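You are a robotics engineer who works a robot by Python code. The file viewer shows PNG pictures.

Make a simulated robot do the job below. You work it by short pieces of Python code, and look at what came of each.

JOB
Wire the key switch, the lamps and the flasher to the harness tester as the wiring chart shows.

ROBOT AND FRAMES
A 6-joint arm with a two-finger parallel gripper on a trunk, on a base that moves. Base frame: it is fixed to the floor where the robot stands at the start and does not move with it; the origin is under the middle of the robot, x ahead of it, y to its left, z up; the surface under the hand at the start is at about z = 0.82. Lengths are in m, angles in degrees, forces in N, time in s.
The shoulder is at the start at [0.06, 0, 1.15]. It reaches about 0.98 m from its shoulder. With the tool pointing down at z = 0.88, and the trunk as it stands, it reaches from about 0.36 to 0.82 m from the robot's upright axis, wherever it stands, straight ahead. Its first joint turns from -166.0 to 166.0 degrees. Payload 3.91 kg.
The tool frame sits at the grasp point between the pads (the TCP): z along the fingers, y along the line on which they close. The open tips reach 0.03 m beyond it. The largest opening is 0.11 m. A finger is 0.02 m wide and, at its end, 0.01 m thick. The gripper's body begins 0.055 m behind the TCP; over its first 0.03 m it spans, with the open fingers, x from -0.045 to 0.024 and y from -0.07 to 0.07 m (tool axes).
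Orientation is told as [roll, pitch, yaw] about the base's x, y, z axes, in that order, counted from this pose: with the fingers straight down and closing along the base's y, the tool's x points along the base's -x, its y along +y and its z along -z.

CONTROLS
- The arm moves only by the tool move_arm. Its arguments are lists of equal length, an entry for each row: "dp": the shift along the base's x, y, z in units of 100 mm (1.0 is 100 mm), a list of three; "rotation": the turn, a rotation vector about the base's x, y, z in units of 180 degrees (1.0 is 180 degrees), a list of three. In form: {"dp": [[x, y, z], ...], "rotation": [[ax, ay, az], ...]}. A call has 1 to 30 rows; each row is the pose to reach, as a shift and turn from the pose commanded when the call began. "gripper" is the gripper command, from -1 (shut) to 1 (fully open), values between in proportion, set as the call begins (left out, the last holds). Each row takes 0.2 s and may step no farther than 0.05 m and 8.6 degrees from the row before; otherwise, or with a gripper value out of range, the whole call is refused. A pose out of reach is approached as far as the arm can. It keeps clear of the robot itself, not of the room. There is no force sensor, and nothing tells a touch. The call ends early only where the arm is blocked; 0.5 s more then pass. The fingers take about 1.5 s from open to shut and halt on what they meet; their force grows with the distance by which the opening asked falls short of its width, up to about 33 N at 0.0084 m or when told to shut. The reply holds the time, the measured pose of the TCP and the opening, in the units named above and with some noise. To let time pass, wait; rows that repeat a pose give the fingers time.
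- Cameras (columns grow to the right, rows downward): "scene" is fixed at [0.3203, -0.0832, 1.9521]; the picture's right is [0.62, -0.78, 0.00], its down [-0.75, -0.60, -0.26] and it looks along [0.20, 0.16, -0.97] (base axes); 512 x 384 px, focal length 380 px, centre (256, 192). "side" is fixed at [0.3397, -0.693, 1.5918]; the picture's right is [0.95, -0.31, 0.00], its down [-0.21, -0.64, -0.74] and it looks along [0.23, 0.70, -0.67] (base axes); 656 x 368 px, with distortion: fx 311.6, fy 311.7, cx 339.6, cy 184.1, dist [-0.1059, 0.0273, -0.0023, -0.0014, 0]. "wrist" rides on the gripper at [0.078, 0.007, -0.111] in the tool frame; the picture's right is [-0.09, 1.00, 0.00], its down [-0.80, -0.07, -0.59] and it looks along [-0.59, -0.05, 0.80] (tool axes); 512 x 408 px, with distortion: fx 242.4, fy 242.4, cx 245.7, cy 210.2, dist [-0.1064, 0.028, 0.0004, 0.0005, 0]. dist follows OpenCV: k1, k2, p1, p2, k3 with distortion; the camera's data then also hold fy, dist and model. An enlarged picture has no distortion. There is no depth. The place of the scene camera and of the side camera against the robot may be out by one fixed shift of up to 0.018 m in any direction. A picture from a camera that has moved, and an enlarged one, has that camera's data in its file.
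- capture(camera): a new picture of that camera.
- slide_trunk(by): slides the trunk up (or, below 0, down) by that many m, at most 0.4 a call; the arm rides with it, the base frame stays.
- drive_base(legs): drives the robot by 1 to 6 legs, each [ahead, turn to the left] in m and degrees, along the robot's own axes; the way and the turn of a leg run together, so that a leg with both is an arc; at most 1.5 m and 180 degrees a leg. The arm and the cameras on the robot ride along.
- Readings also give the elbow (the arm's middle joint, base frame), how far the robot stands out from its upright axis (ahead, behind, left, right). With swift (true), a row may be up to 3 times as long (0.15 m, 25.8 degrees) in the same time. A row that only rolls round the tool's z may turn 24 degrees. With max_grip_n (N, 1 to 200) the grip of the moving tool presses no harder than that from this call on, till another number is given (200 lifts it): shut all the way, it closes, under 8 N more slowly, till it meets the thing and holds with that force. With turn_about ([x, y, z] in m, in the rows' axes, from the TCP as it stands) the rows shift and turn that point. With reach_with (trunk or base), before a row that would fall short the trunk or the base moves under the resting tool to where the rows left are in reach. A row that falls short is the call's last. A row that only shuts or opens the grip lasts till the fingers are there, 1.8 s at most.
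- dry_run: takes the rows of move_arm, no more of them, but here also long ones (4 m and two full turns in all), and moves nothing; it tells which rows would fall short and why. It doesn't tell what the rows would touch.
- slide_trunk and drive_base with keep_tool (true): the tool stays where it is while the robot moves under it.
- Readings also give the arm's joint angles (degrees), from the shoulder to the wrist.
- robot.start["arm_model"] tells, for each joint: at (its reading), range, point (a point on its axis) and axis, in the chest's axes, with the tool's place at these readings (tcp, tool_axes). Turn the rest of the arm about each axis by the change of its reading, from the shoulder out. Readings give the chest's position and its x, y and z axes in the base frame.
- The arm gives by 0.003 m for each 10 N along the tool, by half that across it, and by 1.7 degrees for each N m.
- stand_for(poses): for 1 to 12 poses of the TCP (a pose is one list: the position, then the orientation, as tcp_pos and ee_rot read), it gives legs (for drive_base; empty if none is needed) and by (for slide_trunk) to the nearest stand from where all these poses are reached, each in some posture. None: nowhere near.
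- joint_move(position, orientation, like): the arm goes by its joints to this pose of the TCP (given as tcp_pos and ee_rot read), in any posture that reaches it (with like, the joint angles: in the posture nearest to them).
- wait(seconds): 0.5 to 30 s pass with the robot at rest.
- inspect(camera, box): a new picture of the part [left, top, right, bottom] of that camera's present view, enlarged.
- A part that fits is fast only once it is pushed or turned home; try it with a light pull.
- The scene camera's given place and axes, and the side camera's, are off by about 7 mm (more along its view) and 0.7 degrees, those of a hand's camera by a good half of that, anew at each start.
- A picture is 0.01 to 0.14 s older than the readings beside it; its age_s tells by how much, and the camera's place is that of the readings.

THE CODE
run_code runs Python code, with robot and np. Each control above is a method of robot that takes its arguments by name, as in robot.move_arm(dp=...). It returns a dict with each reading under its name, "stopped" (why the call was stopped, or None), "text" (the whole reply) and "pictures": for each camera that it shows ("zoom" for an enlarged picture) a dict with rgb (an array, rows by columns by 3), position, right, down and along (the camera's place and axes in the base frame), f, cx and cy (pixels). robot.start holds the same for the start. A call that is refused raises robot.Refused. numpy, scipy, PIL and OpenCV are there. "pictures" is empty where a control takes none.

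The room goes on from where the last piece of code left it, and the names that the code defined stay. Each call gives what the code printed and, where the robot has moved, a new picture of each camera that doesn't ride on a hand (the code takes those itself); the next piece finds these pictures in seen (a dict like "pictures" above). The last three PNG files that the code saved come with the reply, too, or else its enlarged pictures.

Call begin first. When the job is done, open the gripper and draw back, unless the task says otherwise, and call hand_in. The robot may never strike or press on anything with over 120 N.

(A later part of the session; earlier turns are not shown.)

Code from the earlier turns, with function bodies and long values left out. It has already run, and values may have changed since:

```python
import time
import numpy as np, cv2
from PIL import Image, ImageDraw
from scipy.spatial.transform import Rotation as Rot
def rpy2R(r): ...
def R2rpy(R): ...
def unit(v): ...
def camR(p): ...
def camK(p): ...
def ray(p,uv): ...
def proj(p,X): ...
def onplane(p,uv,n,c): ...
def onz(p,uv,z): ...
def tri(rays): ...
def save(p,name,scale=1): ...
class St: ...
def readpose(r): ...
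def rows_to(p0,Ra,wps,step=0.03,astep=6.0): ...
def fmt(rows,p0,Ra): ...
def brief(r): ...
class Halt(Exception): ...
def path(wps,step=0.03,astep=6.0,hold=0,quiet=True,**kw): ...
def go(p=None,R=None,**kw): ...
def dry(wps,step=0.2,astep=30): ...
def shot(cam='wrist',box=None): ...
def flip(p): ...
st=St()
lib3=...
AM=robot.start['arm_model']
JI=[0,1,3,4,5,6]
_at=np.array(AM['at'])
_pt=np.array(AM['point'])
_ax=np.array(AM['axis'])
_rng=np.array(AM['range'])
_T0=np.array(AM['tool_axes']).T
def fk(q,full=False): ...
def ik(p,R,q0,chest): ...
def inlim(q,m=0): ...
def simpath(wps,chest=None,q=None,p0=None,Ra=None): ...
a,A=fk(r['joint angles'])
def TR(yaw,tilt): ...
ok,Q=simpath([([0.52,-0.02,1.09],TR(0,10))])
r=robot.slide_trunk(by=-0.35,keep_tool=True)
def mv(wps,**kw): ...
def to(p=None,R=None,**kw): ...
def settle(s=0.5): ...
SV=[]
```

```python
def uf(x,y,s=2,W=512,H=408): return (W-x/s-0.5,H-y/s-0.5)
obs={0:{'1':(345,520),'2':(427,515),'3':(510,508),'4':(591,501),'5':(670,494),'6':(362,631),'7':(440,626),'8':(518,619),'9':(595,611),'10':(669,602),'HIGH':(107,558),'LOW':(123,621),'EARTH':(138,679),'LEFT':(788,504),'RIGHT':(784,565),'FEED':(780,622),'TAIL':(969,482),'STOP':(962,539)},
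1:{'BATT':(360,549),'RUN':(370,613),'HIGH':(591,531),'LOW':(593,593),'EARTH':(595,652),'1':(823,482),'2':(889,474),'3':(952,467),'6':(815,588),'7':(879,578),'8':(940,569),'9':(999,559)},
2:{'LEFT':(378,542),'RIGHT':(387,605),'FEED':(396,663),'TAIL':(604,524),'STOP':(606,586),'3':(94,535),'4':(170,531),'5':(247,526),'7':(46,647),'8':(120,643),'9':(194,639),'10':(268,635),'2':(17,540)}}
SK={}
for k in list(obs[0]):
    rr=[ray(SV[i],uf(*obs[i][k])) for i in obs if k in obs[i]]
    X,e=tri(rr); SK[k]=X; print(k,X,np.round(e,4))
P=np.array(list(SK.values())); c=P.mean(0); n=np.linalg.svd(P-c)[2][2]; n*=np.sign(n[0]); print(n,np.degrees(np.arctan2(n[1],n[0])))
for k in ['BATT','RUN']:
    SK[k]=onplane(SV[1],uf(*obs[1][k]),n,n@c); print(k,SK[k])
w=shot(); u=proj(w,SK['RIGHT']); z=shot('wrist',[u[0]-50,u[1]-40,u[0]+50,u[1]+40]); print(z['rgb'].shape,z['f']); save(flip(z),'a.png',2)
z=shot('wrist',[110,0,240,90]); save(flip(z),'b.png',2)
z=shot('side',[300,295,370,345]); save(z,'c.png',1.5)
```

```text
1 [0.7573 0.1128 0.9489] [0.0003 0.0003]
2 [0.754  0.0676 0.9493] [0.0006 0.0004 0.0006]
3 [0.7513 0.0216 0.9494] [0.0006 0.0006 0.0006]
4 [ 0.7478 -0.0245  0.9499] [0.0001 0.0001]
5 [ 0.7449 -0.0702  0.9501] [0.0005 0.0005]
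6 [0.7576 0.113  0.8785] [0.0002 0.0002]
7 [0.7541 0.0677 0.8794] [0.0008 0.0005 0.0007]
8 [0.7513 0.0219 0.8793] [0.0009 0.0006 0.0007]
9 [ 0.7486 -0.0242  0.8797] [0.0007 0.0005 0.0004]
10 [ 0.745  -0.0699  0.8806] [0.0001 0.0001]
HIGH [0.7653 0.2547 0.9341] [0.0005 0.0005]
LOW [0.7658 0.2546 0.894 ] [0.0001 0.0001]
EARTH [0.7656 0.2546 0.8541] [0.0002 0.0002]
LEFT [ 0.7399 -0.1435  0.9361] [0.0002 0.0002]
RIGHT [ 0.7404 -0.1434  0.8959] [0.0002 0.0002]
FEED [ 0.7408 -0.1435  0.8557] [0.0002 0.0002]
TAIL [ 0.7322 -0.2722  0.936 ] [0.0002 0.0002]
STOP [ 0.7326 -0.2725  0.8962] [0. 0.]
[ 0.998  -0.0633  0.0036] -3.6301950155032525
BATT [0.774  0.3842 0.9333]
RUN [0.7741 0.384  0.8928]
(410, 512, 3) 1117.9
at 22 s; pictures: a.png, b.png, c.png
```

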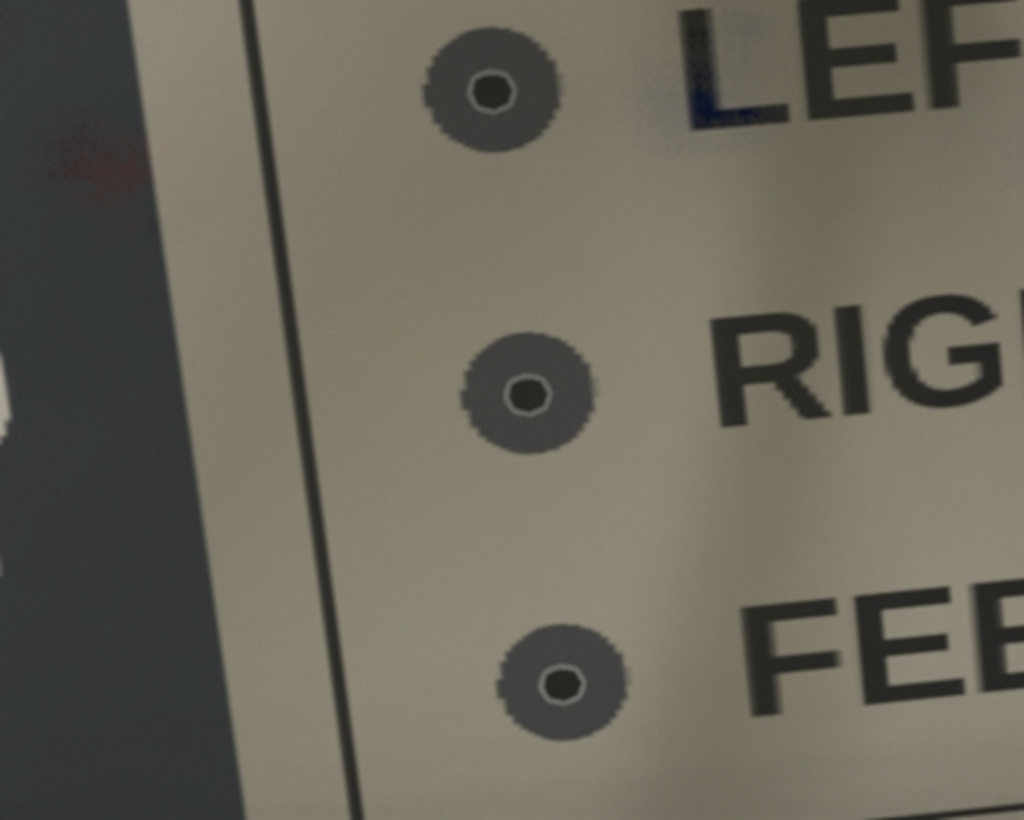

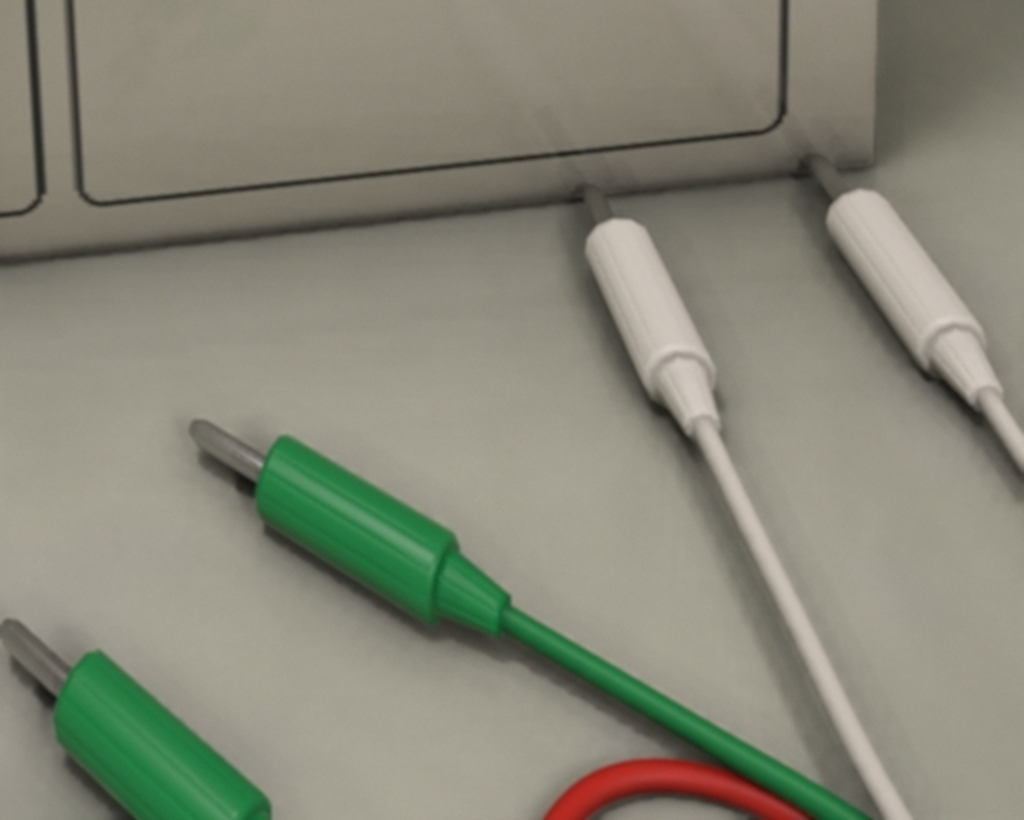

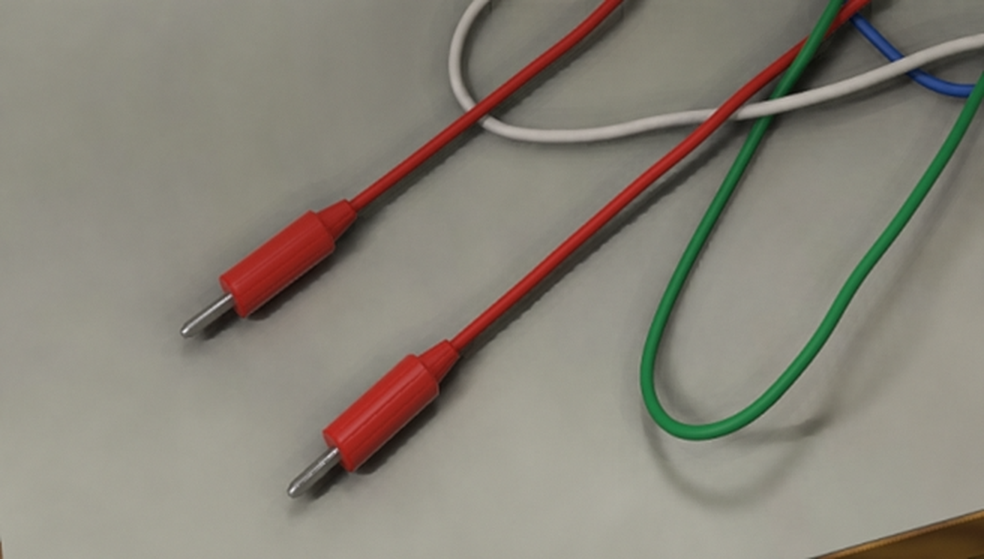

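```python
lib4=r'''
from scipy import ndimage as ndi, optimize as opt
def frame(n):
    n=unit(n); e1=unit(np.cross([0,0,1.],n)); e2=np.cross(n,e1); return n,e1,e2
def rect(p,c,e1,e2,half,res):
    h1,h2=(half,half) if np.isscalar(half) else half
    a=np.arange(-h1,h1+res/2,res); b=np.arange(-h2,h2+res/2,res); A,B=np.meshgrid(a,b)
    X=np.array(c)+A[...,None]*e1+B[...,None]*e2
    Y=(X.reshape(-1,3)-p['position'])@camR(p); x=Y[:,0]/Y[:,2]; y=Y[:,1]/Y[:,2]
    d=p.get('dist',None)
    if d is not None:
        r2=x*x+y*y; k=1+d[0]*r2+d[1]*r2*r2
        x,y=x*k+2*d[2]*x*y+d[3]*(r2+2*x*x),y*k+d[2]*(r2+2*y*y)+2*d[3]*x*y
    u=(x*p['f']+p['cx']).reshape(A.shape).astype(np.float32); v=(y*p.get('fy',p['f'])+p['cy']).reshape(A.shape).astype(np.float32)
    u[(Y[:,2]<=0).reshape(A.shape)]=-100
    return cv2.remap(p['rgb'],u,v,cv2.INTER_LINEAR,borderValue=(255,0,255)),a,b
def findring(p,X,n,bright,search=0.007):
    n,e1,e2=frame(n); res=0.00015
    im,a,b=rect(p,X,e1,e2,search+0.012,res)
    g=ndi.gaussian_filter(im.astype(float).mean(2),1.5)
    A,B=np.meshgrid(np.arange(-0.0105,0.01051,res),np.arange(-0.0105,0.01051,res)); rr=np.hypot(A,B)
    T=((rr<0.0082)&(rr>0.003)).astype(np.float32)*(1 if bright else -1)-(rr<0.0022)*1.0
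    m=cv2.matchTemplate(g.astype(np.float32),T.astype(np.float32),cv2.TM_CCOEFF_NORMED)
    j,i=np.unravel_index(m.argmax(),m.shape); c=np.array([i+T.shape[1]//2,j+T.shape[0]//2],float)
    th=np.linspace(0,2*np.pi,72,endpoint=False); rs=np.arange(0.0068,0.0100,0.00003)/res
    for it in range(2):
        pts=[]
        for t in th:
            v=ndi.map_coordinates(g,[c[1]+rs*np.sin(t),c[0]+rs*np.cos(t)],order=1); dv=np.gradient(ndi.gaussian_filter1d(v,4))*(-1 if bright else 1)
            k=dv.argmax(); pts.append(c+rs[k]*np.array([np.cos(t),np.sin(t)]))
        pts=np.array(pts)
        s=opt.least_squares(lambda x:np.hypot(*(pts-x[:2]).T)-x[2],[c[0],c[1],0.0083/res],loss='cauchy',f_scale=0.7); c=s.x[:2]
    frac=np.mean(np.abs(s.fun)<1.6)
    Xc=np.array(X)+e1*(a[0]+c[0]*res)+e2*(b[0]+c[1]*res)
    return Xc,float(m.max()),frac,s.x[2]*res
def zoomat(X,h=35,cam='wrist',ref=None):
    w=shot(cam) if ref is None else ref; u=proj(w,X); H,Wd=w['rgb'].shape[:2]
    hh=h*0.8
    l=np.clip(u[0]-h,0,Wd-2*h); t=np.clip(u[1]-hh,0,H-2*hh)
    return shot(cam,[l,t,l+2*h,t+2*hh])
'''
open('lib4.py','w').write(lib4); exec(lib4)
PN=n.copy()
CAL=[]
def calview():
    settle(); w=shot(); out=[]
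    for k,X in SK.items():
        Y=(X-w['position'])@camR(w)
        if Y[2]<0.05 or np.abs(Y[:2]/Y[2]).max()>1.1: continue
        u=proj(w,X)
        if not(25<u[0]<487 and 25<u[1]<225): continue
        z=zoomat(X,43,ref=w); Xc,sc,fr,rad=findring(z,X,PN,k.isdigit())
        if sc>0.8 and fr>0.85:
            d=unit((Xc-z['position'])@camR(z)); CAL.append(dict(k=k,d=d,pos=np.array(z['position']),R=camR(z),view=len(VIEWS),rad=rad,dist=np.linalg.norm(Xc-z['position']))); out.append(k)
        else: out.append('(%s %.2f %.2f)'%(k,sc,fr))
    VIEWS.append(w); print(brief(st.r),out)
VIEWS=[]
t0=time.time(); calview(); print(time.time()-t0,[round(c['rad'],5) for c in CAL])
```

```text
t=22.9 p=[0.6089, -0.2201, 1.0298] rpy=[-0.2, -44.6, -3.7] gap=0.1102 j=[27.4, 7.0, 0.0, 91.6, 24.7, 41.8, -36.2] stop=None ['3', '4', '5', '8', '9', '10', 'LEFT', 'RIGHT', 'FEED', 'TAIL', 'STOP']
7.844233274459839 [np.float64(0.00813), np.float64(0.00804), np.float64(0.00803), np.float64(0.00814), np.float64(0.00807), np.float64(0.00804), np.float64(0.00797), np.float64(0.00808), np.float64(0.00808), np.float64(0.00803), np.float64(0.0081)]
at 23 s; pictures: scene, side, 055_zoom.png, 056_zoom.png, 057_zoom.png
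```

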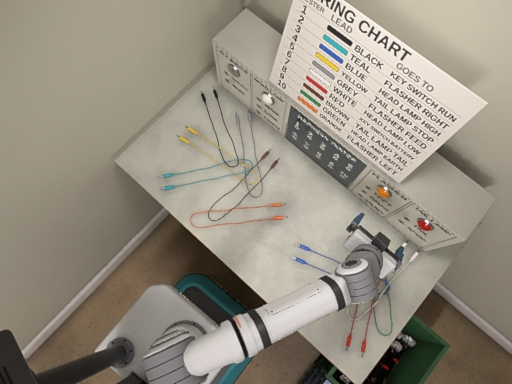

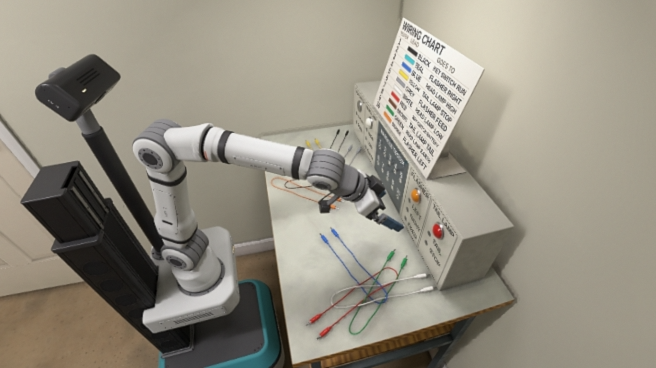

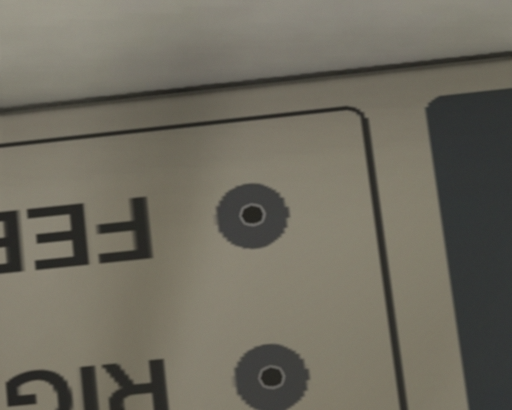

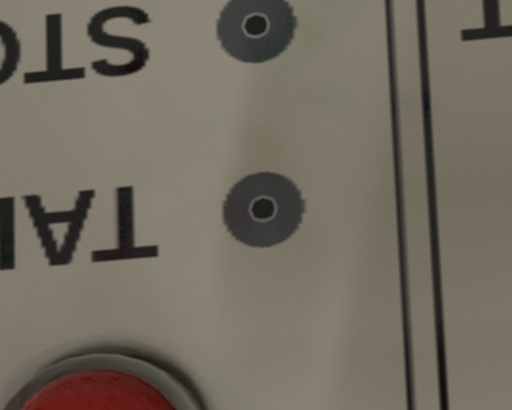

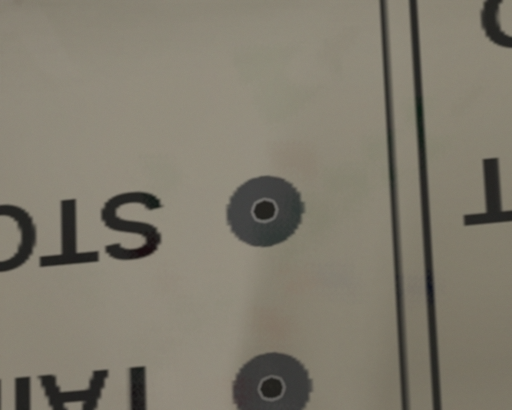

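```python
lib5=r'''
def findhole(p,X,n,bright,search=0.007):
    Xc,sc,fr,rad=findring(p,X,n,bright,search)
    n,e1,e2=frame(n); res=0.00005
    im,a,b=rect(p,Xc,e1,e2,0.005,res); g=ndi.gaussian_filter(im.astype(float).mean(2),2)
    c=np.array([len(a)//2,len(b)//2],float)
    th=np.linspace(0,2*np.pi,60,endpoint=False); rs=np.arange(0.0012,0.0032,0.00002)/res
    for it in range(2):
        pts=[]
        for t in th:
            v=ndi.map_coordinates(g,[c[1]+rs*np.sin(t),c[0]+rs*np.cos(t)],order=1); dv=np.gradient(ndi.gaussian_filter1d(v,3))
            k=dv.argmax(); pts.append(c+rs[k]*np.array([np.cos(t),np.sin(t)]))
        pts=np.array(pts)
        s=opt.least_squares(lambda x:np.hypot(*(pts-x[:2]).T)-x[2],[c[0],c[1],0.0022/res],loss='cauchy',f_scale=2); c=s.x[:2]
    Xh=Xc+e1*(a[0]+c[0]*res)+e2*(b[0]+c[1]*res)
    return Xh,sc,fr,s.x[2]*res,Xc
def tiny(): Image.new('RGB',(8,8)).save('t.png')
'''
open('lib5.py','w').write(lib5); exec(lib5)
CAL=[];VIEWS=[]
def calview():
    settle(); w=shot(); out=[]
    for k,X in SK.items():
        Y=(X-w['position'])@camR(w)
        if Y[2]<0.05 or np.abs(Y[:2]/Y[2]).max()>1.1: continue
        u=proj(w,X)
        if not(25<u[0]<487 and 25<u[1]<225): continue
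        z=zoomat(X,43,ref=w); Xh,sc,fr,rad,Xc=findhole(z,X,PN,k.isdigit())
        if sc>0.8 and fr>0.85:
            d=unit((Xh-z['position'])@camR(z)); CAL.append(dict(k=k,d=d,dr=unit((Xc-z['position'])@camR(z)),pos=np.array(z['position']),R=camR(z),view=len(VIEWS),rad=rad,dist=np.linalg.norm(Xc-z['position']),off=Xh-Xc)); out.append(k)
        else: out.append('(%s %.2f %.2f)'%(k,sc,fr))
    VIEWS.append(w); print(brief(st.r),out)
calview()
for c in CAL: print(c['k'],round(c['rad']*1000,2),c['off']*1000)
def TRr(yaw,tilt,roll):
    return TR(yaw,tilt)@Rot.from_euler('z',roll,degrees=True).as_matrix()
for p,R in [([0.66,-0.21,0.95],TR(-4,38)),([0.64,-0.10,0.97],TR(-40,38)),([0.64,-0.05,0.97],TR(30,38)),([0.68,0.02,0.95],TR(-4,38))]:
    to(p,R); calview()
tiny()
```

```text
t=23.4 p=[0.6089, -0.2201, 1.0297] rpy=[-0.2, -44.6, -3.7] gap=0.1102 j=[27.4, 7.0, 0.0, 91.6, 24.7, 41.8, -36.2] stop=None ['3', '4', '5', '8', '9', '10', 'LEFT', 'RIGHT', 'FEED', 'TAIL', 'STOP']
3 2.18 [ 0.0179  0.2713 -0.1947]
4 2.18 [ 0.0218  0.3321 -0.2119]
5 2.19 [ 0.0115  0.1702 -0.2068]
8 2.19 [ 0.0182  0.2712 -0.2711]
9 2.19 [ 0.0195  0.2932 -0.2621]
10 2.19 [ 0.012   0.1742 -0.2707]
LEFT 2.2 [ 0.0063  0.0886 -0.1783]
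RIGHT 2.19 [ 0.0078  0.1129 -0.1714]
FEED 2.18 [ 0.0077  0.1064 -0.277 ]
TAIL 2.2 [-0.0023 -0.0463 -0.1674]
STOP 2.18 [-0.0005 -0.0186 -0.1799]
t=25.1 p=[0.659, -0.21, 0.949] rpy=[0.2, -37.9, -4.2] gap=0.1102 j=[23.1, 16.2, 0.0, 89.6, 18.7, 39.5, -29.9] stop=None ['4', '5', '9', '10', '(LEFT 0.46 0.65)', '(RIGHT 0.55 0.61)', 'FEED', 'TAIL', 'STOP']
t=27.2 p=[0.6408, -0.1005, 0.9688] rpy=[-0.2, -37.6, -39.7] gap=0.1102 j=[2.3, 11.5, 0.0, 92.8, -30.1, 48.4, 52.3] stop=None ['4', '(5 0.23 0.35)', '8', '9', '10', 'LEFT', 'RIGHT', 'FEED', 'TAIL', 'STOP']
t=30.4 p=[0.6384, -0.0491, 0.9686] rpy=[0.0, -37.8, 30.3] gap=0.1102 j=[13.6, 11.4, 0.0, 92.8, 32.9, 51.5, -59.1] stop=None ['2', '3', '4', '5', '6', '7', '8', '9', '10', '(HIGH 0.16 0.24)', '(LOW 0.34 0.24)', 'EARTH', 'LEFT', 'RIGHT', 'FEED', 'RUN']
t=32.6 p=[0.6806, 0.021, 0.9497] rpy=[0.0, -38.0, -3.5] gap=0.1102 j=[-3.3, 13.5, 0.0, 93.3, -7.4, 35.6, 11.5] stop=None ['(1 0.23 0.25)', '6', '7', '8', '9', '10', 'EARTH', 'RIGHT', 'FEED']
at 33 s; pictures: scene, side, t.png
```

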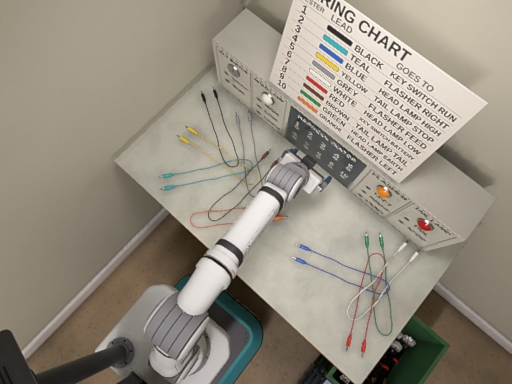

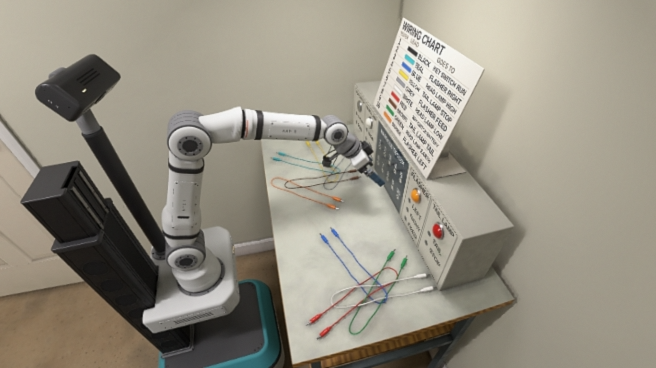

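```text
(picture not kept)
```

```python
for p,R in [([0.63,0.02,1.0],TRr(-4,35,35)),([0.63,0.02,1.0],TRr(-4,35,-35)),([0.60,0.05,1.06],TR(-4,20)),([0.66,0.18,0.97],TR(-35,40)),([0.66,0.22,0.97],TR(30,40)),([0.70,0.31,0.95],TR(-4,38)),([0.66,0.2,1.0],TR(-4,55))]:
    to(p,R); calview()
tiny()
```

```text
t=34.7 p=[0.6292, 0.017, 1.0002] rpy=[21.8, -28.0, -44.0] gap=0.1102 j=[-3.3, 6.4, 0.0, 93.6, -5.6, 45.4, 44.4] stop=None ['1', '(2 0.89 0.79)', '3', '4', '5', '6', '7', '8', '9', '10', 'RIGHT', 'FEED']
t=37.9 p=[0.6306, 0.02, 0.9988] rpy=[-21.7, -27.4, 36.5] gap=0.1102 j=[-3.5, 6.7, 0.0, 93.0, -6.1, 46.1, -24.7] stop=None ['2', '3', '4', '5', '6', '7', '8', '9', '10', '(EARTH 0.31 0.28)', 'LEFT', 'RIGHT', 'FEED']
t=40.3 p=[0.6014, 0.05, 1.0596] rpy=[0.0, -19.5, -3.6] gap=0.1102 j=[-6.5, 10.3, 0.0, 75.7, -3.5, 74.7, 10.5] stop=None ['1', '2', '3', '4', '5', '6', '7', '8', '9', '10', 'HIGH', 'LOW', 'EARTH', '(LEFT 0.39 0.36)', 'RIGHT', 'FEED', 'TAIL', 'STOP', 'RUN']
t=43.2 p=[0.6606, 0.1797, 0.9703] rpy=[-0.2, -39.6, -34.7] gap=0.1102 j=[-27.3, 21.9, 0.0, 78.7, -38.8, 64.4, 74.7] stop=None ['1', '2', '6', '7', '8', '9', '(10 0.15 0.31)', 'HIGH', 'LOW', 'EARTH', '(RIGHT 0.28 0.29)', 'FEED', 'STOP']
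t=47.0 p=[0.6603, 0.2177, 0.9674] rpy=[-0.2, -39.7, 30.3] gap=0.1102 j=[-17.4, 15.2, 0.0, 88.6, 13.2, 38.0, -20.5] stop=None ['1', '6', 'HIGH', 'LOW', 'EARTH', 'BATT', 'RUN']
t=49.2 p=[0.7003, 0.309, 0.9494] rpy=[-0.1, -37.7, -3.7] gap=0.1102 j=[-31.8, 30.1, 0.0, 68.5, -26.9, 52.4, 46.7] stop=None ['6', 'HIGH', 'LOW', 'EARTH', '(BATT 0.26 0.28)', '(RUN 0.60 0.60)']
t=51.1 p=[0.6602, 0.1997, 0.9975] rpy=[-0.5, -54.9, -3.3] gap=0.1102 j=[-25.8, 11.4, 0.0, 95.4, -49.4, 32.1, 62.4] stop=None ['1', '2', '3', '4', '6', '7', '8', '9', 'HIGH', 'LOW', 'EARTH', 'BATT', 'RUN']
at 51 s; pictures: scene, side, t.png
```

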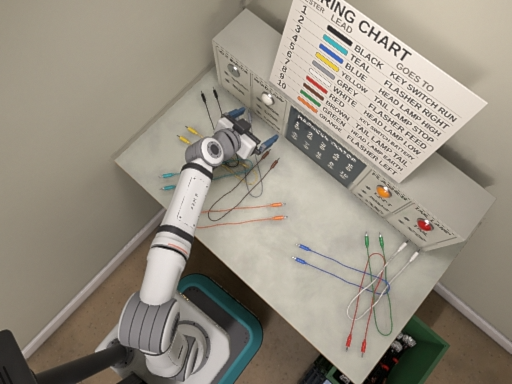

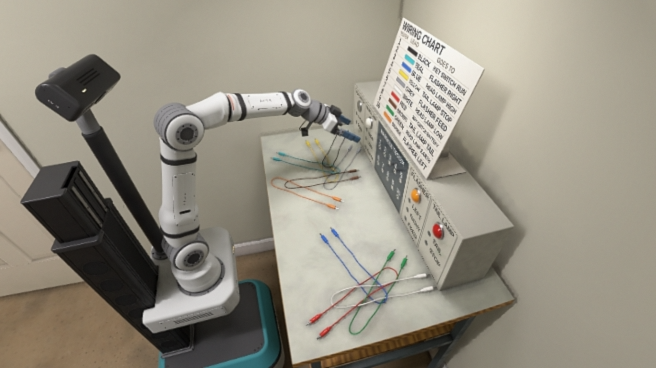

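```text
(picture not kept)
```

```python
keys=list(SK)
def res(x,perview=False):
    dt=x[:3];dR=Rot.from_rotvec(x[3:6]).as_matrix();P=x[6:66].reshape(-1,3);out=[]
    for c in CAL:
        o=c['pos']+c['R']@dt; R=c['R']@dR
        if perview:
            v=x[66+6*c['view']:72+6*c['view']]; o=o+v[:3]; R=Rot.from_rotvec(v[3:]).as_matrix()@R
        Y=(P[keys.index(c['k'])]-o)@R
        out+=list((Y[:2]/Y[2]-c['d'][:2]/c['d'][2])*c['dist']*1000)
    if perview:
        V=x[66:].reshape(-1,6); out+=list((V[:,:3]*1000*0.2).ravel())+list((V[:,3:]*300*0.2).ravel())
    return np.array(out)
x0=np.r_[np.zeros(6),np.array([SK[k] for k in keys]).ravel()]
s=opt.least_squares(res,x0,loss='soft_l1',f_scale=0.3,x_scale=0.001); print(s.x[:3]*1000,np.degrees(s.x[3:6]),np.sqrt(np.mean(s.fun**2)),np.abs(s.fun).max())
s2=opt.least_squares(res,np.r_[s.x,np.zeros(6*len(VIEWS))],args=(True,),loss='soft_l1',f_scale=0.3,x_scale=0.001); print(s2.x[:3]*1000,np.degrees(s2.x[3:6]),np.sqrt(np.mean(s2.fun[:2*len(CAL)]**2)))
V=s2.x[66:].reshape(-1,6); print(np.c_[V[:,:3]*1000,np.degrees(V[:,3:])].round(2))
P=s2.x[6:66].reshape(-1,3); c=P.mean(0); n=np.linalg.svd(P-c)[2][2]; n*=np.sign(n[0]); print(n,np.degrees(np.arctan2(n[1],n[0])))
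_,e1,e2=frame(n)
for k,X,X1 in zip(keys,P,s.x[6:66].reshape(-1,3)): print(k,X,((X-X1)*1000).round(2),np.array([(X-c)@n,(X-c)@e1,(X-c)@e2])*1000)
```

```text
[ 3.9219  0.0393 -3.3284] [ 0.1961 -0.0661 -0.0385] 0.6540861927675097 2.20762527518753
[ 3.3315 -0.5741 -2.9444] [ 0.1299  0.0127 -0.0108] 0.0229148071185083
[[-0.15 -0.28 -0.4  -0.04  0.   -0.02]
 [ 0.11  0.09  0.52 -0.05 -0.01  0.01]
 [ 0.33  0.52 -0.18  0.06 -0.01  0.08]
 [-0.65 -0.01  0.04 -0.05  0.03 -0.01]
 [ 0.51 -0.56  0.74 -0.05 -0.09 -0.06]
 [-0.73  0.42  0.51 -0.08  0.   -0.  ]
 [ 0.57 -0.18 -0.31  0.01  0.03  0.02]
 [ 0.6  -0.91 -0.76  0.07  0.02  0.04]
 [-0.59  0.17  0.75  0.02 -0.09 -0.1 ]
 [-0.65  0.81 -0.34  0.08  0.08  0.05]
 [ 0.2  -0.03 -0.06  0.01 -0.02 -0.02]
 [ 0.35 -0.07 -0.4  -0.06  0.1  -0.05]]
[ 0.9983 -0.0585 -0.0009] -3.353312114654093
1 [0.754  0.1175 0.9487] [-0.39 -0.04 -0.51] [ 0.1277 74.9866 40.8124]
2 [0.7512 0.0717 0.9488] [-0.44 -0.5  -0.4 ] [ 0.0064 29.1182 40.8706]
3 [0.7485 0.0258 0.9489] [ 0.37 -0.29 -0.8 ] [ -0.003  -16.833   40.9712]
4 [ 0.7457 -0.02    0.9489] [ 0.2  -0.05 -0.65] [ -0.0702 -62.7709  41.0346]
5 [ 0.7431 -0.0659  0.949 ] [ 0.06 -0.19 -0.51] [   0.0073 -108.7223   41.0725]
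6 [0.7538 0.1174 0.8789] [ 0.27 -0.2  -0.63] [  0.002   74.8914 -29.0391]
7 [0.7511 0.0716 0.8789] [-0.26 -0.36 -0.13] [  0.0072  28.9794 -28.9767]
8 [0.7484 0.0257 0.879 ] [-0.   -0.18 -0.49] [  0.0151 -16.9587 -28.932 ]
9 [ 0.7457 -0.0201  0.879 ] [ 0.09 -0.17 -0.41] [  0.0034 -62.8876 -28.8749]
10 [ 0.7431 -0.066   0.8791] [ 0.2  -0.15 -0.47] [   0.0048 -108.8275  -28.8392]
HIGH [0.7622 0.259  0.9336] [ 0.51 -0.44 -0.8 ] [  0.0299 216.7086  25.6632]
LOW [0.7622 0.2589 0.8936] [ 0.5  -0.42 -0.81] [  0.0421 216.6399 -14.261 ]
EARTH [0.7621 0.2589 0.8537] [ 0.82 -0.47 -0.83] [  0.0385 216.5841 -54.17  ]
LEFT [ 0.7388 -0.1397  0.9341] [ 1.47 -0.39 -1.21] [   0.0007 -182.6951   26.1925]
RIGHT [ 0.7387 -0.1397  0.8942] [ 0.51 -0.23 -0.82] [  -0.0725 -182.7132  -13.7455]
FEED [ 0.7387 -0.1398  0.8542] [-0.12 -0.08 -0.01] [  -0.0037 -182.782   -53.696 ]
TAIL [ 0.7312 -0.2694  0.9342] [ 1.64 -0.75 -1.34] [   0.0396 -312.5643   26.3354]
STOP [ 0.7311 -0.2694  0.8943] [-0.62  0.3  -0.07] [  -0.0342 -312.5956  -13.6332]
BATT [0.7696 0.3883 0.9334] [-9.11 -7.25  1.4 ] [ -0.117  346.2348  25.5405]
RUN [0.7697 0.3883 0.8936] [-1.42 -1.8  -0.05] [ -0.0242 346.2072 -14.3253]
at 51 s; pictures: none, as the robot has not moved
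```

```python
GRID={}
for i in range(5): GRID[str(i+1)]=(0.092-0.046*i,0.095); GRID[str(i+6)]=(0.092-0.046*i,0.025)
for h,ks in [(0.234,['HIGH','LOW','EARTH']),(-0.166,['LEFT','RIGHT','FEED']),(-0.296,['TAIL','STOP']),(0.364,['BATT','RUN'])]:
    for i,k in enumerate(ks): GRID[k]=(h,0.08-0.04*i)
def mkP(y):
    n=np.array([np.cos(y[3]),np.sin(y[3]),0]);_,e1,e2=frame(n)
    return np.array([y[:3]+GRID[k][0]*e1+GRID[k][1]*e2 for k in keys])
def res2(y):
    r_=res(np.r_[y[:6],mkP(y[6:10]).ravel(),y[10:]],True); m=2*len(CAL); nv=len(VIEWS)
    V=y[10:].reshape(-1,6)
    return np.r_[r_[:m]/0.04,V[:,:3].ravel()/0.0006,V[:,3:].ravel()/np.radians(0.07),y[:3]/0.004,y[3:6]/np.radians(0.4)]
y0=np.r_[s2.x[:6],0.7484,0.0257,0.854,np.radians(-3.35),s2.x[66:]]
s3=opt.least_squares(res2,y0,x_scale=0.001); cov=np.linalg.inv(s3.jac.T@s3.jac); sd=np.sqrt(np.diag(cov))
print(s3.x[:3]*1000,np.degrees(s3.x[3:6]),s3.x[6:9],np.degrees(s3.x[9]),np.sqrt(np.mean(s3.fun[:2*len(CAL)]**2))*0.04); print(sd[:10]*1000)
HE_t=s3.x[:3].copy(); HE_R=Rot.from_rotvec(s3.x[3:6]).as_matrix(); PO=s3.x[6:9].copy(); PYAW=np.degrees(s3.x[9])
PN,PE,PZ=frame([np.cos(s3.x[9]),np.sin(s3.x[9]),0]); SK=dict(zip(keys,mkP(s3.x[6:10])))
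# nominal camera in tool frame
ts=[];Rs=[]
for w in VIEWS:
    ts.append(w['R'].T@(w['position']-w['tcp'])); Rs.append(w['R'].T@camR(w))
print(np.array(ts)*1000); CT0=np.mean(ts,0); CR0=Rot.from_matrix(np.array(Rs)).mean().as_matrix(); print(CT0,CR0)
CT=CT0+CR0@HE_t; CR=CR0@HE_R; print(CT,CR)
to([0.55,-0.02,1.0],TR(PYAW,35),gripper=-0.6,hold=3); settle(); print(brief(st.r))
z=shot('wrist',[170,130,320,260]); save(flip(z),'a.png',2)
z=zoomat(st.p,45,'side'); save(z,'b.png',2)
```

```text
[ 3.1288 -0.8477 -2.8493] [0.1104 0.0301 0.0686] [0.7489 0.0257 0.8535] -3.3809295410231615 0.02540834792989285
[0.4378 0.857  0.5702 0.396  0.9483 0.4404 0.4586 0.4502 0.9231 0.9388]
[[  76.2022    7.3202 -110.5637]
 [  78.5896    6.548  -111.4696]
 [  78.3637    7.1481 -111.7439]
 [  76.966     4.5754 -111.4629]
 [  79.4243    7.1477 -110.2758]
 [  78.3638    8.0077 -109.8602]
 [  77.9996    6.4509 -112.3933]
 [  78.4285    7.6454 -111.0496]
 [  78.7176    7.2133 -110.0518]
 [  77.2809    5.1577 -112.008 ]
 [  79.4795    7.1842 -110.985 ]
 [  77.8661    5.3093 -111.5384]]
[ 0.0781  0.0066 -0.1111] [[-0.0875 -0.8004 -0.593 ]
 [ 0.9962 -0.0706 -0.0518]
 [-0.0004 -0.5953  0.8035]]
[ 0.0802  0.01   -0.1129] [[-0.0882 -0.8014 -0.5915]
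 [ 0.9961 -0.0719 -0.0511]
 [-0.0015 -0.5937  0.8047]]
t=54.3 p=[0.5531, -0.0217, 0.9979] rpy=[0.1, -34.9, -3.2] gap=0.0218 j=[2.4, -4.5, 0.0, 106.0, -0.6, 43.6, 1.1] stop=None
at 54 s; pictures: scene, side, a.png, b.png
```

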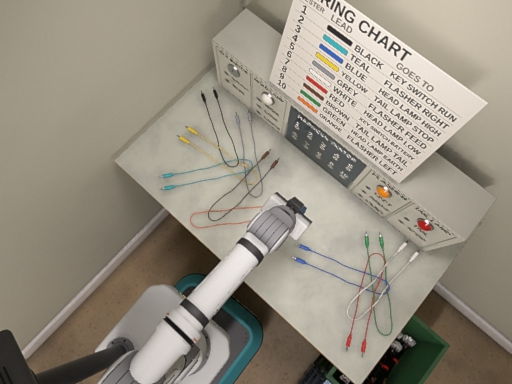

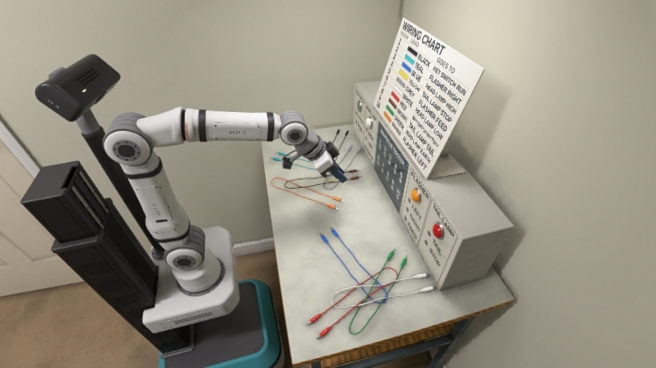

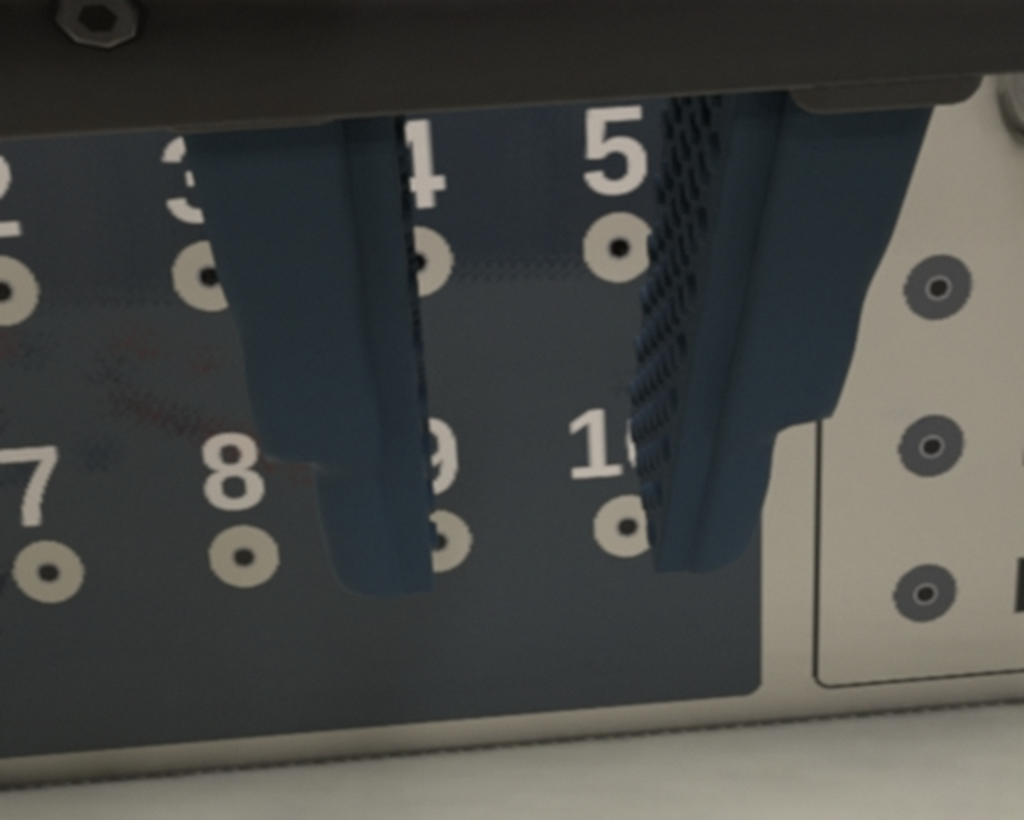

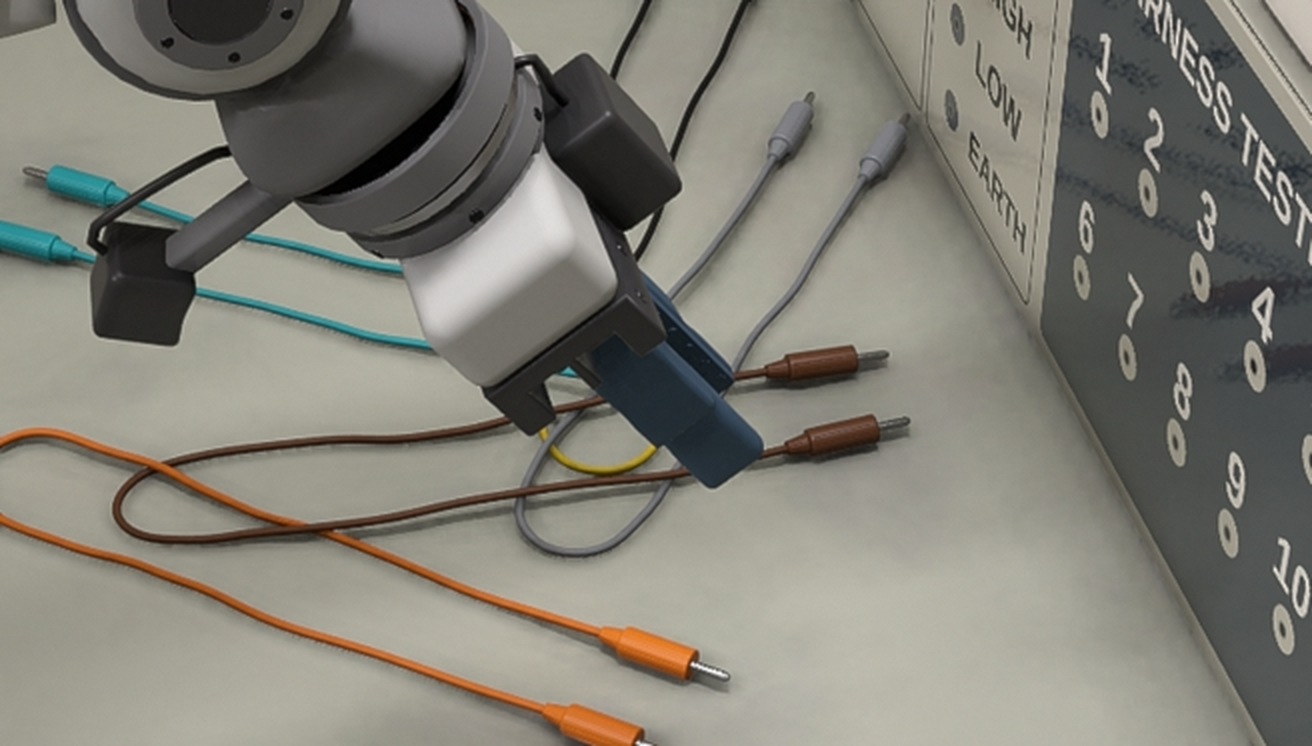

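```python
V=s3.x[10:].reshape(-1,6)
for w,v in zip(VIEWS,V):
    o=w['position']+camR(w)@HE_t+v[:3]; Rc=Rot.from_rotvec(v[3:]).as_matrix()@camR(w)@HE_R
    Rt=Rc@CR.T; p=o-Rt@CT
    Rt2=camR(w)@CR0.T; p2=w['position']-Rt2@CT0
    f=fk(w['j'])[0]+np.array([0.0005,-0.0007,0.8012])
    print('true-cmd',((p-w['cmd'][0])*1000).round(1),np.degrees(Rot.from_matrix(Rt@w['cmd'][1].T).as_rotvec()).round(2),' true-read',((p-w['tcp'])*1000).round(1),' true-cam',((p-p2)*1000).round(1),' true-fk',((p-f)*1000).round(1))
# move clear and calibrate the fixed cameras
to([0.45,-0.05,1.10],TR(PYAW,10)); settle()
FIX={}
for cam in ['scene','side']:
    w=shot(cam); ob=[]
    for k,X in SK.items():
        z=zoomat(X,30,cam,ref=w)
        Xc,sc,fr,rad=findring(z,X,PN,k.isdigit(),search=0.014 if cam=='side' else 0.02)
        ob.append((k,unit((Xc-z['position'])@camR(z)),sc,fr)); print(cam,k,((Xc-X)*1000).round(1),round(sc,2),round(fr,2))
    FIX[cam]=(w,ob)
tiny()
```

```text
true-cmd [ 0.6 -0.4  0. ] [-0.14  0.36  0.09]  true-read [ 1.7 -0.3  0.3]  true-cam [-0.2 -0.7 -0.8]  true-fk [-0.2  1.3 -0.3]
true-cmd [-1.4  0.3 -0.8] [0.18 0.18 0.06]  true-read [-0.4  0.3  0.2]  true-cam [ 0.2 -0.1  0.3]  true-fk [-0.2  0.8  0.6]
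true-cmd [ 1.1  0.6 -1.1] [0.07 0.35 0.13]  true-read [0.3 1.1 0.1]  true-cam [ 0.6  0.6 -0.5]  true-fk [ 0.5  1.6 -0. ]
true-cmd [-0.6 -0.8 -0.7] [-0.12  0.25  0.3 ]  true-read [ 1.  -1.7  0.7]  true-cam [-0.6 -0.3 -0.2]  true-fk [-0.2  0.4 -0.7]
true-cmd [ 0.9  0.6 -0.9] [-0.05  0.03  0.37]  true-read [ 0.3 -0.4 -0.6]  true-cam [ 0.8 -0.7  1. ]  true-fk [-0.1  1.  -0.1]
true-cmd [-0.3 -1.6  0.1] [-0.11  0.06  0.5 ]  true-read [ 0.5  1.4 -0.1]  true-cam [-0.8  0.3  0.6]  true-fk [-0.2  0.6  0.5]
true-cmd [ 0.8 -0.4 -0.2] [-0.19  0.52  0.04]  true-read [ 0.2 -0.4  1. ]  true-cam [ 0.6 -0.3 -0.4]  true-fk [-0.2  1.1 -0.6]
true-cmd [ 1.8 -0.3 -1.1] [0.02 0.41 0.34]  true-read [ 0.4 -0.3 -0.7]  true-cam [ 0.5 -0.9 -0.7]  true-fk [0.5 1.  0.3]
true-cmd [ 0.5  0.7 -0.1] [0.1  0.46 0.22]  true-read [-0.1  1.  -0.4]  true-cam [-0.7  0.4  1. ]  true-fk [0.1 2.  0.3]
true-cmd [ 0.1 -2.2 -1.9] [-0.32  0.31  0.32]  true-read [-0.2  0.1  0.7]  true-cam [-0.9  1.1 -0.2]  true-fk [0.2 0.4 0. ]
true-cmd [-0.3 -0.1 -1.1] [-0.09  0.2   0.12]  true-read [-0.6  0.9 -0.5]  true-cam [0.4 0.5 0.3]  true-fk [-0.1  0.6  0.3]
true-cmd [ 0.2 -1.1 -2.5] [-0.21  0.2   0.44]  true-read [-0.  -0.8  0. ]  true-cam [ 0.2  0.  -0.4]  true-fk [-0.8  1.2  0.3]
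scene 1 [-0.2 -3.   1.9] 0.89 0.99
scene 2 [-0.2 -3.8  2.2] 0.89 0.93
scene 3 [-0.3 -4.8  2.5] 0.9 1.0
scene 4 [-0.3 -5.6  2.8] 0.89 0.99
scene 5 [-0.4 -6.3  3. ] 0.9 0.96
scene 6 [-0.1 -2.5 -0.6] 0.89 0.93
scene 7 [-0.2 -3.4 -0.3] 0.89 0.86
scene 8 [-0.3 -4.4  0. ] 0.89 0.96
scene 9 [-0.3 -5.3  0.3] 0.89 0.89
scene 10 [-0.4 -6.   0.6] 0.89 0.96
scene HIGH [0.  0.  0.5] 0.91 0.96
scene LOW [ 0.   0.5 -1.1] 0.91 0.92
scene EARTH [ 0.1  0.9 -2.6] 0.91 0.86
scene LEFT [-0.4 -7.4  3. ] 0.91 0.93
scene RIGHT [-0.4 -7.3  1.6] 0.91 0.89
scene FEED [-0.4 -7.2  0.2] 0.91 0.85
scene TAIL [-0.5 -9.2  3.8] 0.91 0.94
scene STOP [-0.5 -9.2  2.4] 0.91 0.96
scene BATT [ 0.2  3.1 -0.4] 0.91 0.96
scene RUN [ 0.2  3.7 -2. ] 0.89 0.92
side 1 [0.2 2.8 2.5] 0.86 0.83
side 2 [0.2 2.5 2.8] 0.85 0.79
side 3 [0.1 2.1 2.9] 0.85 0.9
side 4 [0.1 1.8 3. ] 0.88 0.82
side 5 [0.1 1.5 3.1] 0.89 0.89
side 6 [0.2 3.4 1.4] 0.87 0.78
side 7 [0.2 3.1 1.6] 0.88 0.78
side 8 [0.2 2.6 1.8] 0.88 0.81
side 9 [0.1 2.2 2.1] 0.87 0.86
side 10 [0.1 1.9 2.1] 0.89 0.86
side HIGH [0.2 3.9 2. ] 0.87 0.74
side LOW [0.3 4.3 1.1] 0.89 0.71
side EARTH [0.3 4.8 0.7] 0.86 0.64
side LEFT [0.1 1.1 3.3] 0.91 0.92
side RIGHT [0.1 1.3 2.6] 0.91 0.88
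side FEED [0.1 1.5 2. ] 0.91 0.81
side TAIL [0.  0.4 3.5] 0.92 0.94
side STOP [0.  0.5 2.9] 0.92 0.97
side BATT [0.3 4.6 1.7] 0.88 0.56
side RUN [0.3 5.6 0.9] 0.88 0.6
at 56 s; pictures: scene, side, t.png
```

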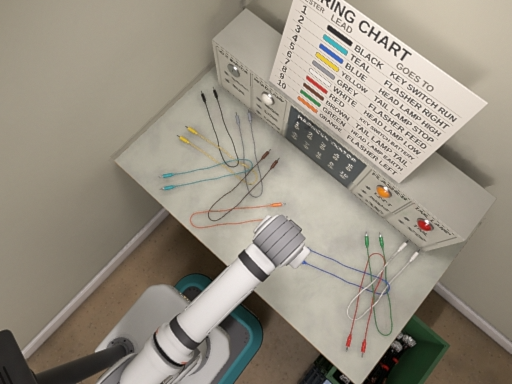

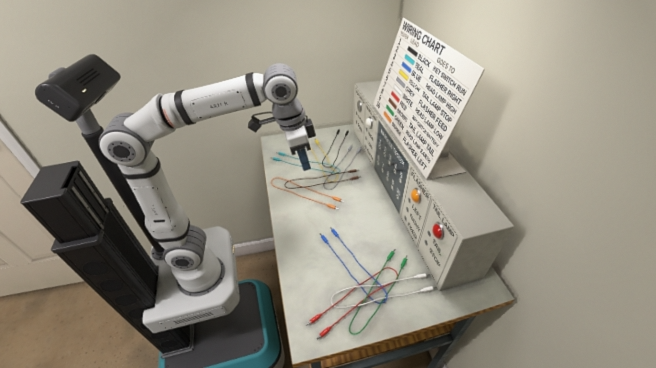

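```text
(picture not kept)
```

```python
FC={}
for cam,(w,ob) in FIX.items():
    def rf(x):
        o=w['position']+x[:3]; R=Rot.from_rotvec(x[3:]).as_matrix()@camR(w); out=[]
        for k,d,sc,fr in ob:
            Y=(SK[k]-o)@R; out+=list((Y[:2]/Y[2]-d[:2]/d[2])*1000/0.1)
        return np.r_[out,x[:3]/0.012,x[3:]/0.012]
    s=opt.least_squares(rf,np.zeros(6),x_scale=0.001); print(cam,s.x[:3]*1000,np.degrees(s.x[3:]),np.std(s.fun[:-6])*0.1)
    FC[cam]=(w['position']+s.x[:3],Rot.from_rotvec(s.x[3:]).as_matrix()@camR(w))
lib6=r'''
def setpose(p,o,R): p['position']=np.array(o); p['right'],p['down'],p['along']=R.T; return p
def estpose(z=None):
    r=st.r
    if z is None: z=robot.capture(camera='wrist')['pictures']['wrist']
    Rc=camR(z)@CR0.T; pc=np.array(z['position'])-Rc@CT0
    f,F=fk(r['joint angles']); f=f+np.array(r['chest position'])+np.array([0,0.001,0])
    p=0.56*f+0.21*np.array(r['tcp_pos'])+0.23*pc
    return p,Rc
def pic(cam='wrist',box=None):
    p=shot(cam,box)
    if cam=='wrist':
        t,R=estpose(p); p['tcp'],p['R']=t,R
        return setpose(p,t+R@CT,R@CR)
    return setpose(p,*FC[cam])
def zoomat(X,h=43,cam='wrist',ref=None,asp=0.8):
    w=pic(cam) if ref is None else ref; u=proj(w,X); H,Wd=w['rgb'].shape[:2]
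    hh=h*asp
    l=np.clip(u[0]-h,0,Wd-2*h); t=np.clip(u[1]-hh,0,H-2*hh)
    return pic(cam,[l,t,l+2*h,t+2*hh])
def topmap(cam='scene',z=None,xr=(0.30,0.80),yr=(-0.46,0.54),res=0.0007,tile=100,name='map.png',grid=True):
    z=ZT+0.004 if z is None else z
    w=pic(cam); H,Wd=w['rgb'].shape[:2]
    c=np.array([np.mean(xr),np.mean(yr),z]); e1=np.array([0,-1.,0]); e2=np.array([-1.,0,0]); half=((yr[1]-yr[0])/2,(xr[1]-xr[0])/2)
    out,a,b=rect(w,c,e1,e2,half,res)
    G=np.array([[x,y,z] for x in np.linspace(*xr,25) for y in np.linspace(*yr,40)]); U=proj(w,G)
    th=int(tile*0.75); done=set()
    for u in U:
        if not(0<=u[0]<Wd and 0<=u[1]<H): continue
        key=(int(u[0]//(tile-10)),int(u[1]//(th-10)))
        if key in done: continue
        done.add(key); l=min(max(key[0]*(tile-10)-5,0),Wd-tile); t=min(max(key[1]*(th-10)-5,0),H-th)
        zz=pic(cam,[l,t,l+tile,t+th]); im,_,_=rect(zz,c,e1,e2,half,res)
        mk=dict(zz); mk['rgb']=np.zeros_like(zz['rgb']); m,_,_=rect(mk,c,e1,e2,half,res); m=m[...,0]==0
        out[m]=im[m]
    I=Image.fromarray(out); d=ImageDraw.Draw(I)
    if grid:
        for x in np.arange(np.ceil(xr[0]*20)/20,xr[1],0.05):
            v=(xr[1]-x)/res; d.line([(0,v),(8,v)],fill=(255,0,0)); d.text((10,v-5),'%.2f'%x,fill=(160,0,0))
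            for y in np.arange(np.ceil(yr[0]*20)/20,yr[1],0.05):
                u=(yr[1]-y)/res; d.ellipse([u-1,v-1,u+1,v+1],fill=(120,0,120))
        for y in np.arange(np.ceil(yr[0]*20)/20,yr[1],0.05):
            u=(yr[1]-y)/res; d.text((u-12,I.height-14),'%.2f'%y,fill=(160,0,0))
    I.save(name); st.map=(xr,yr,res,z); return out
def m2w(u,v):
    xr,yr,res,z=st.map; return np.array([xr[1]-v*res,yr[1]-u*res,z])
'''
open('lib6.py','w').write(lib6); exec(lib6)
ZT=0.82
to([0.36,0.0,1.15],TR(PYAW,10)); settle()
t0=time.time(); topmap(); print(time.time()-t0)
```

```text
scene [ -0.0394  11.5117 -21.5004] [-0.1998 -0.4049 -0.2205] 0.028973134096507088
side [ -0.9292   0.8524 -10.2567] [ 0.1285 -0.2741 -0.0168] 0.0489591786801111
16.17071557044983
at 58 s; pictures: scene, side, map.png
```

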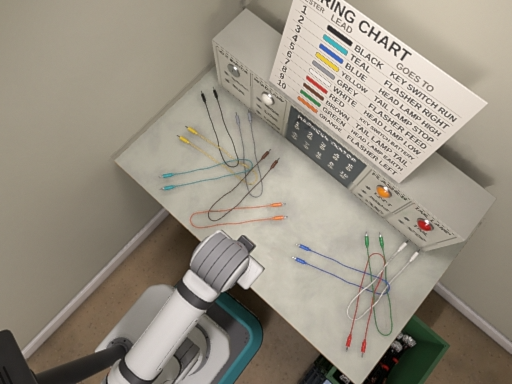

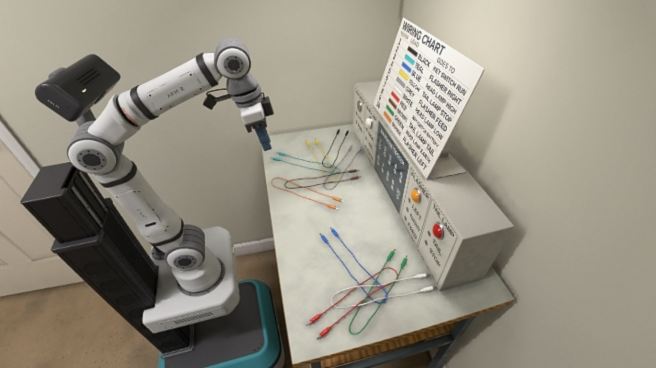

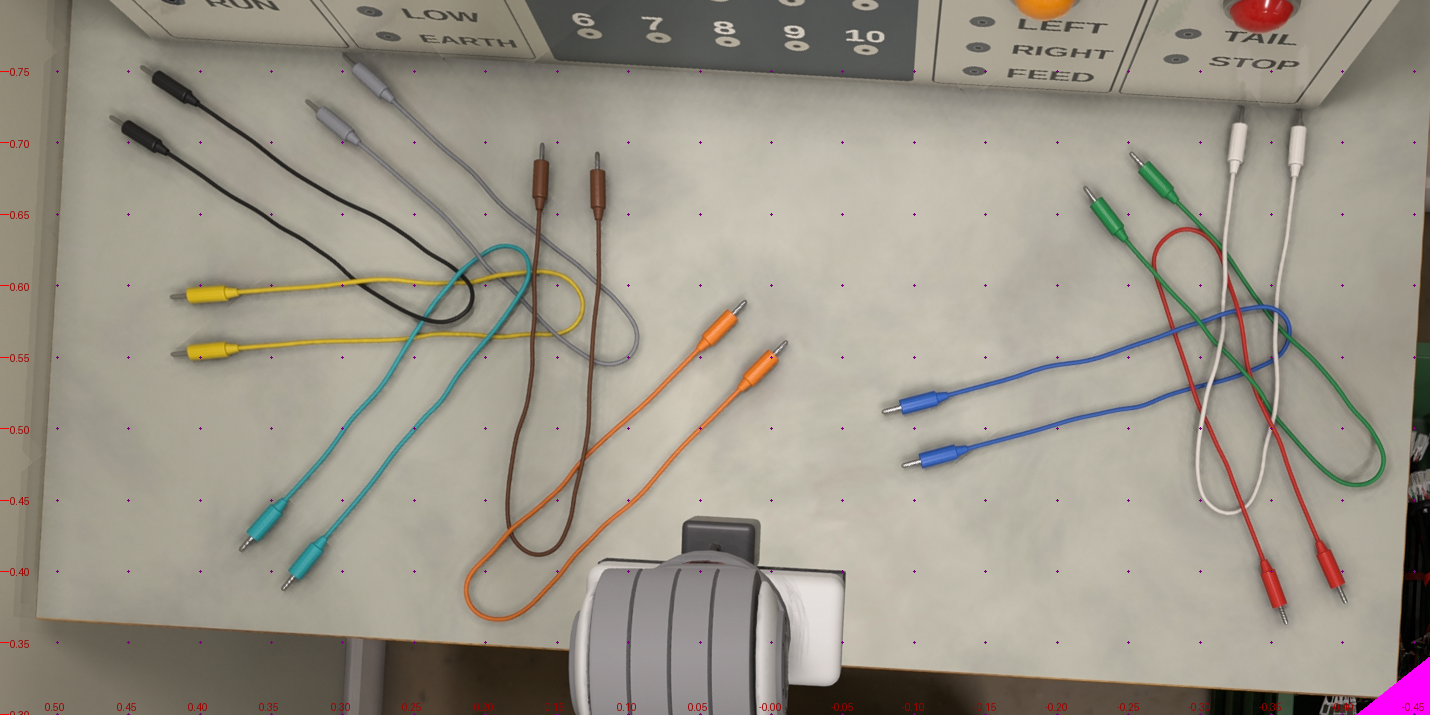

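```python
topmap(xr=(0.35,0.68),yr=(0.05,0.36),res=0.0003,tile=86,name='a.png',grid=False)
topmap('side',xr=(0.42,0.68),yr=(-0.44,-0.22),res=0.00025,tile=86,name='b.png',grid=False)
z=pic('side',[385,20,490,175]); z2=pic('scene',[270,0,470,180])
# rectify the chart from the scene camera
src=np.float32([[0,0]]) 
save(z,'c.png',1.6)
```

```text
at 58 s; pictures: a.png, b.png, c.png
```

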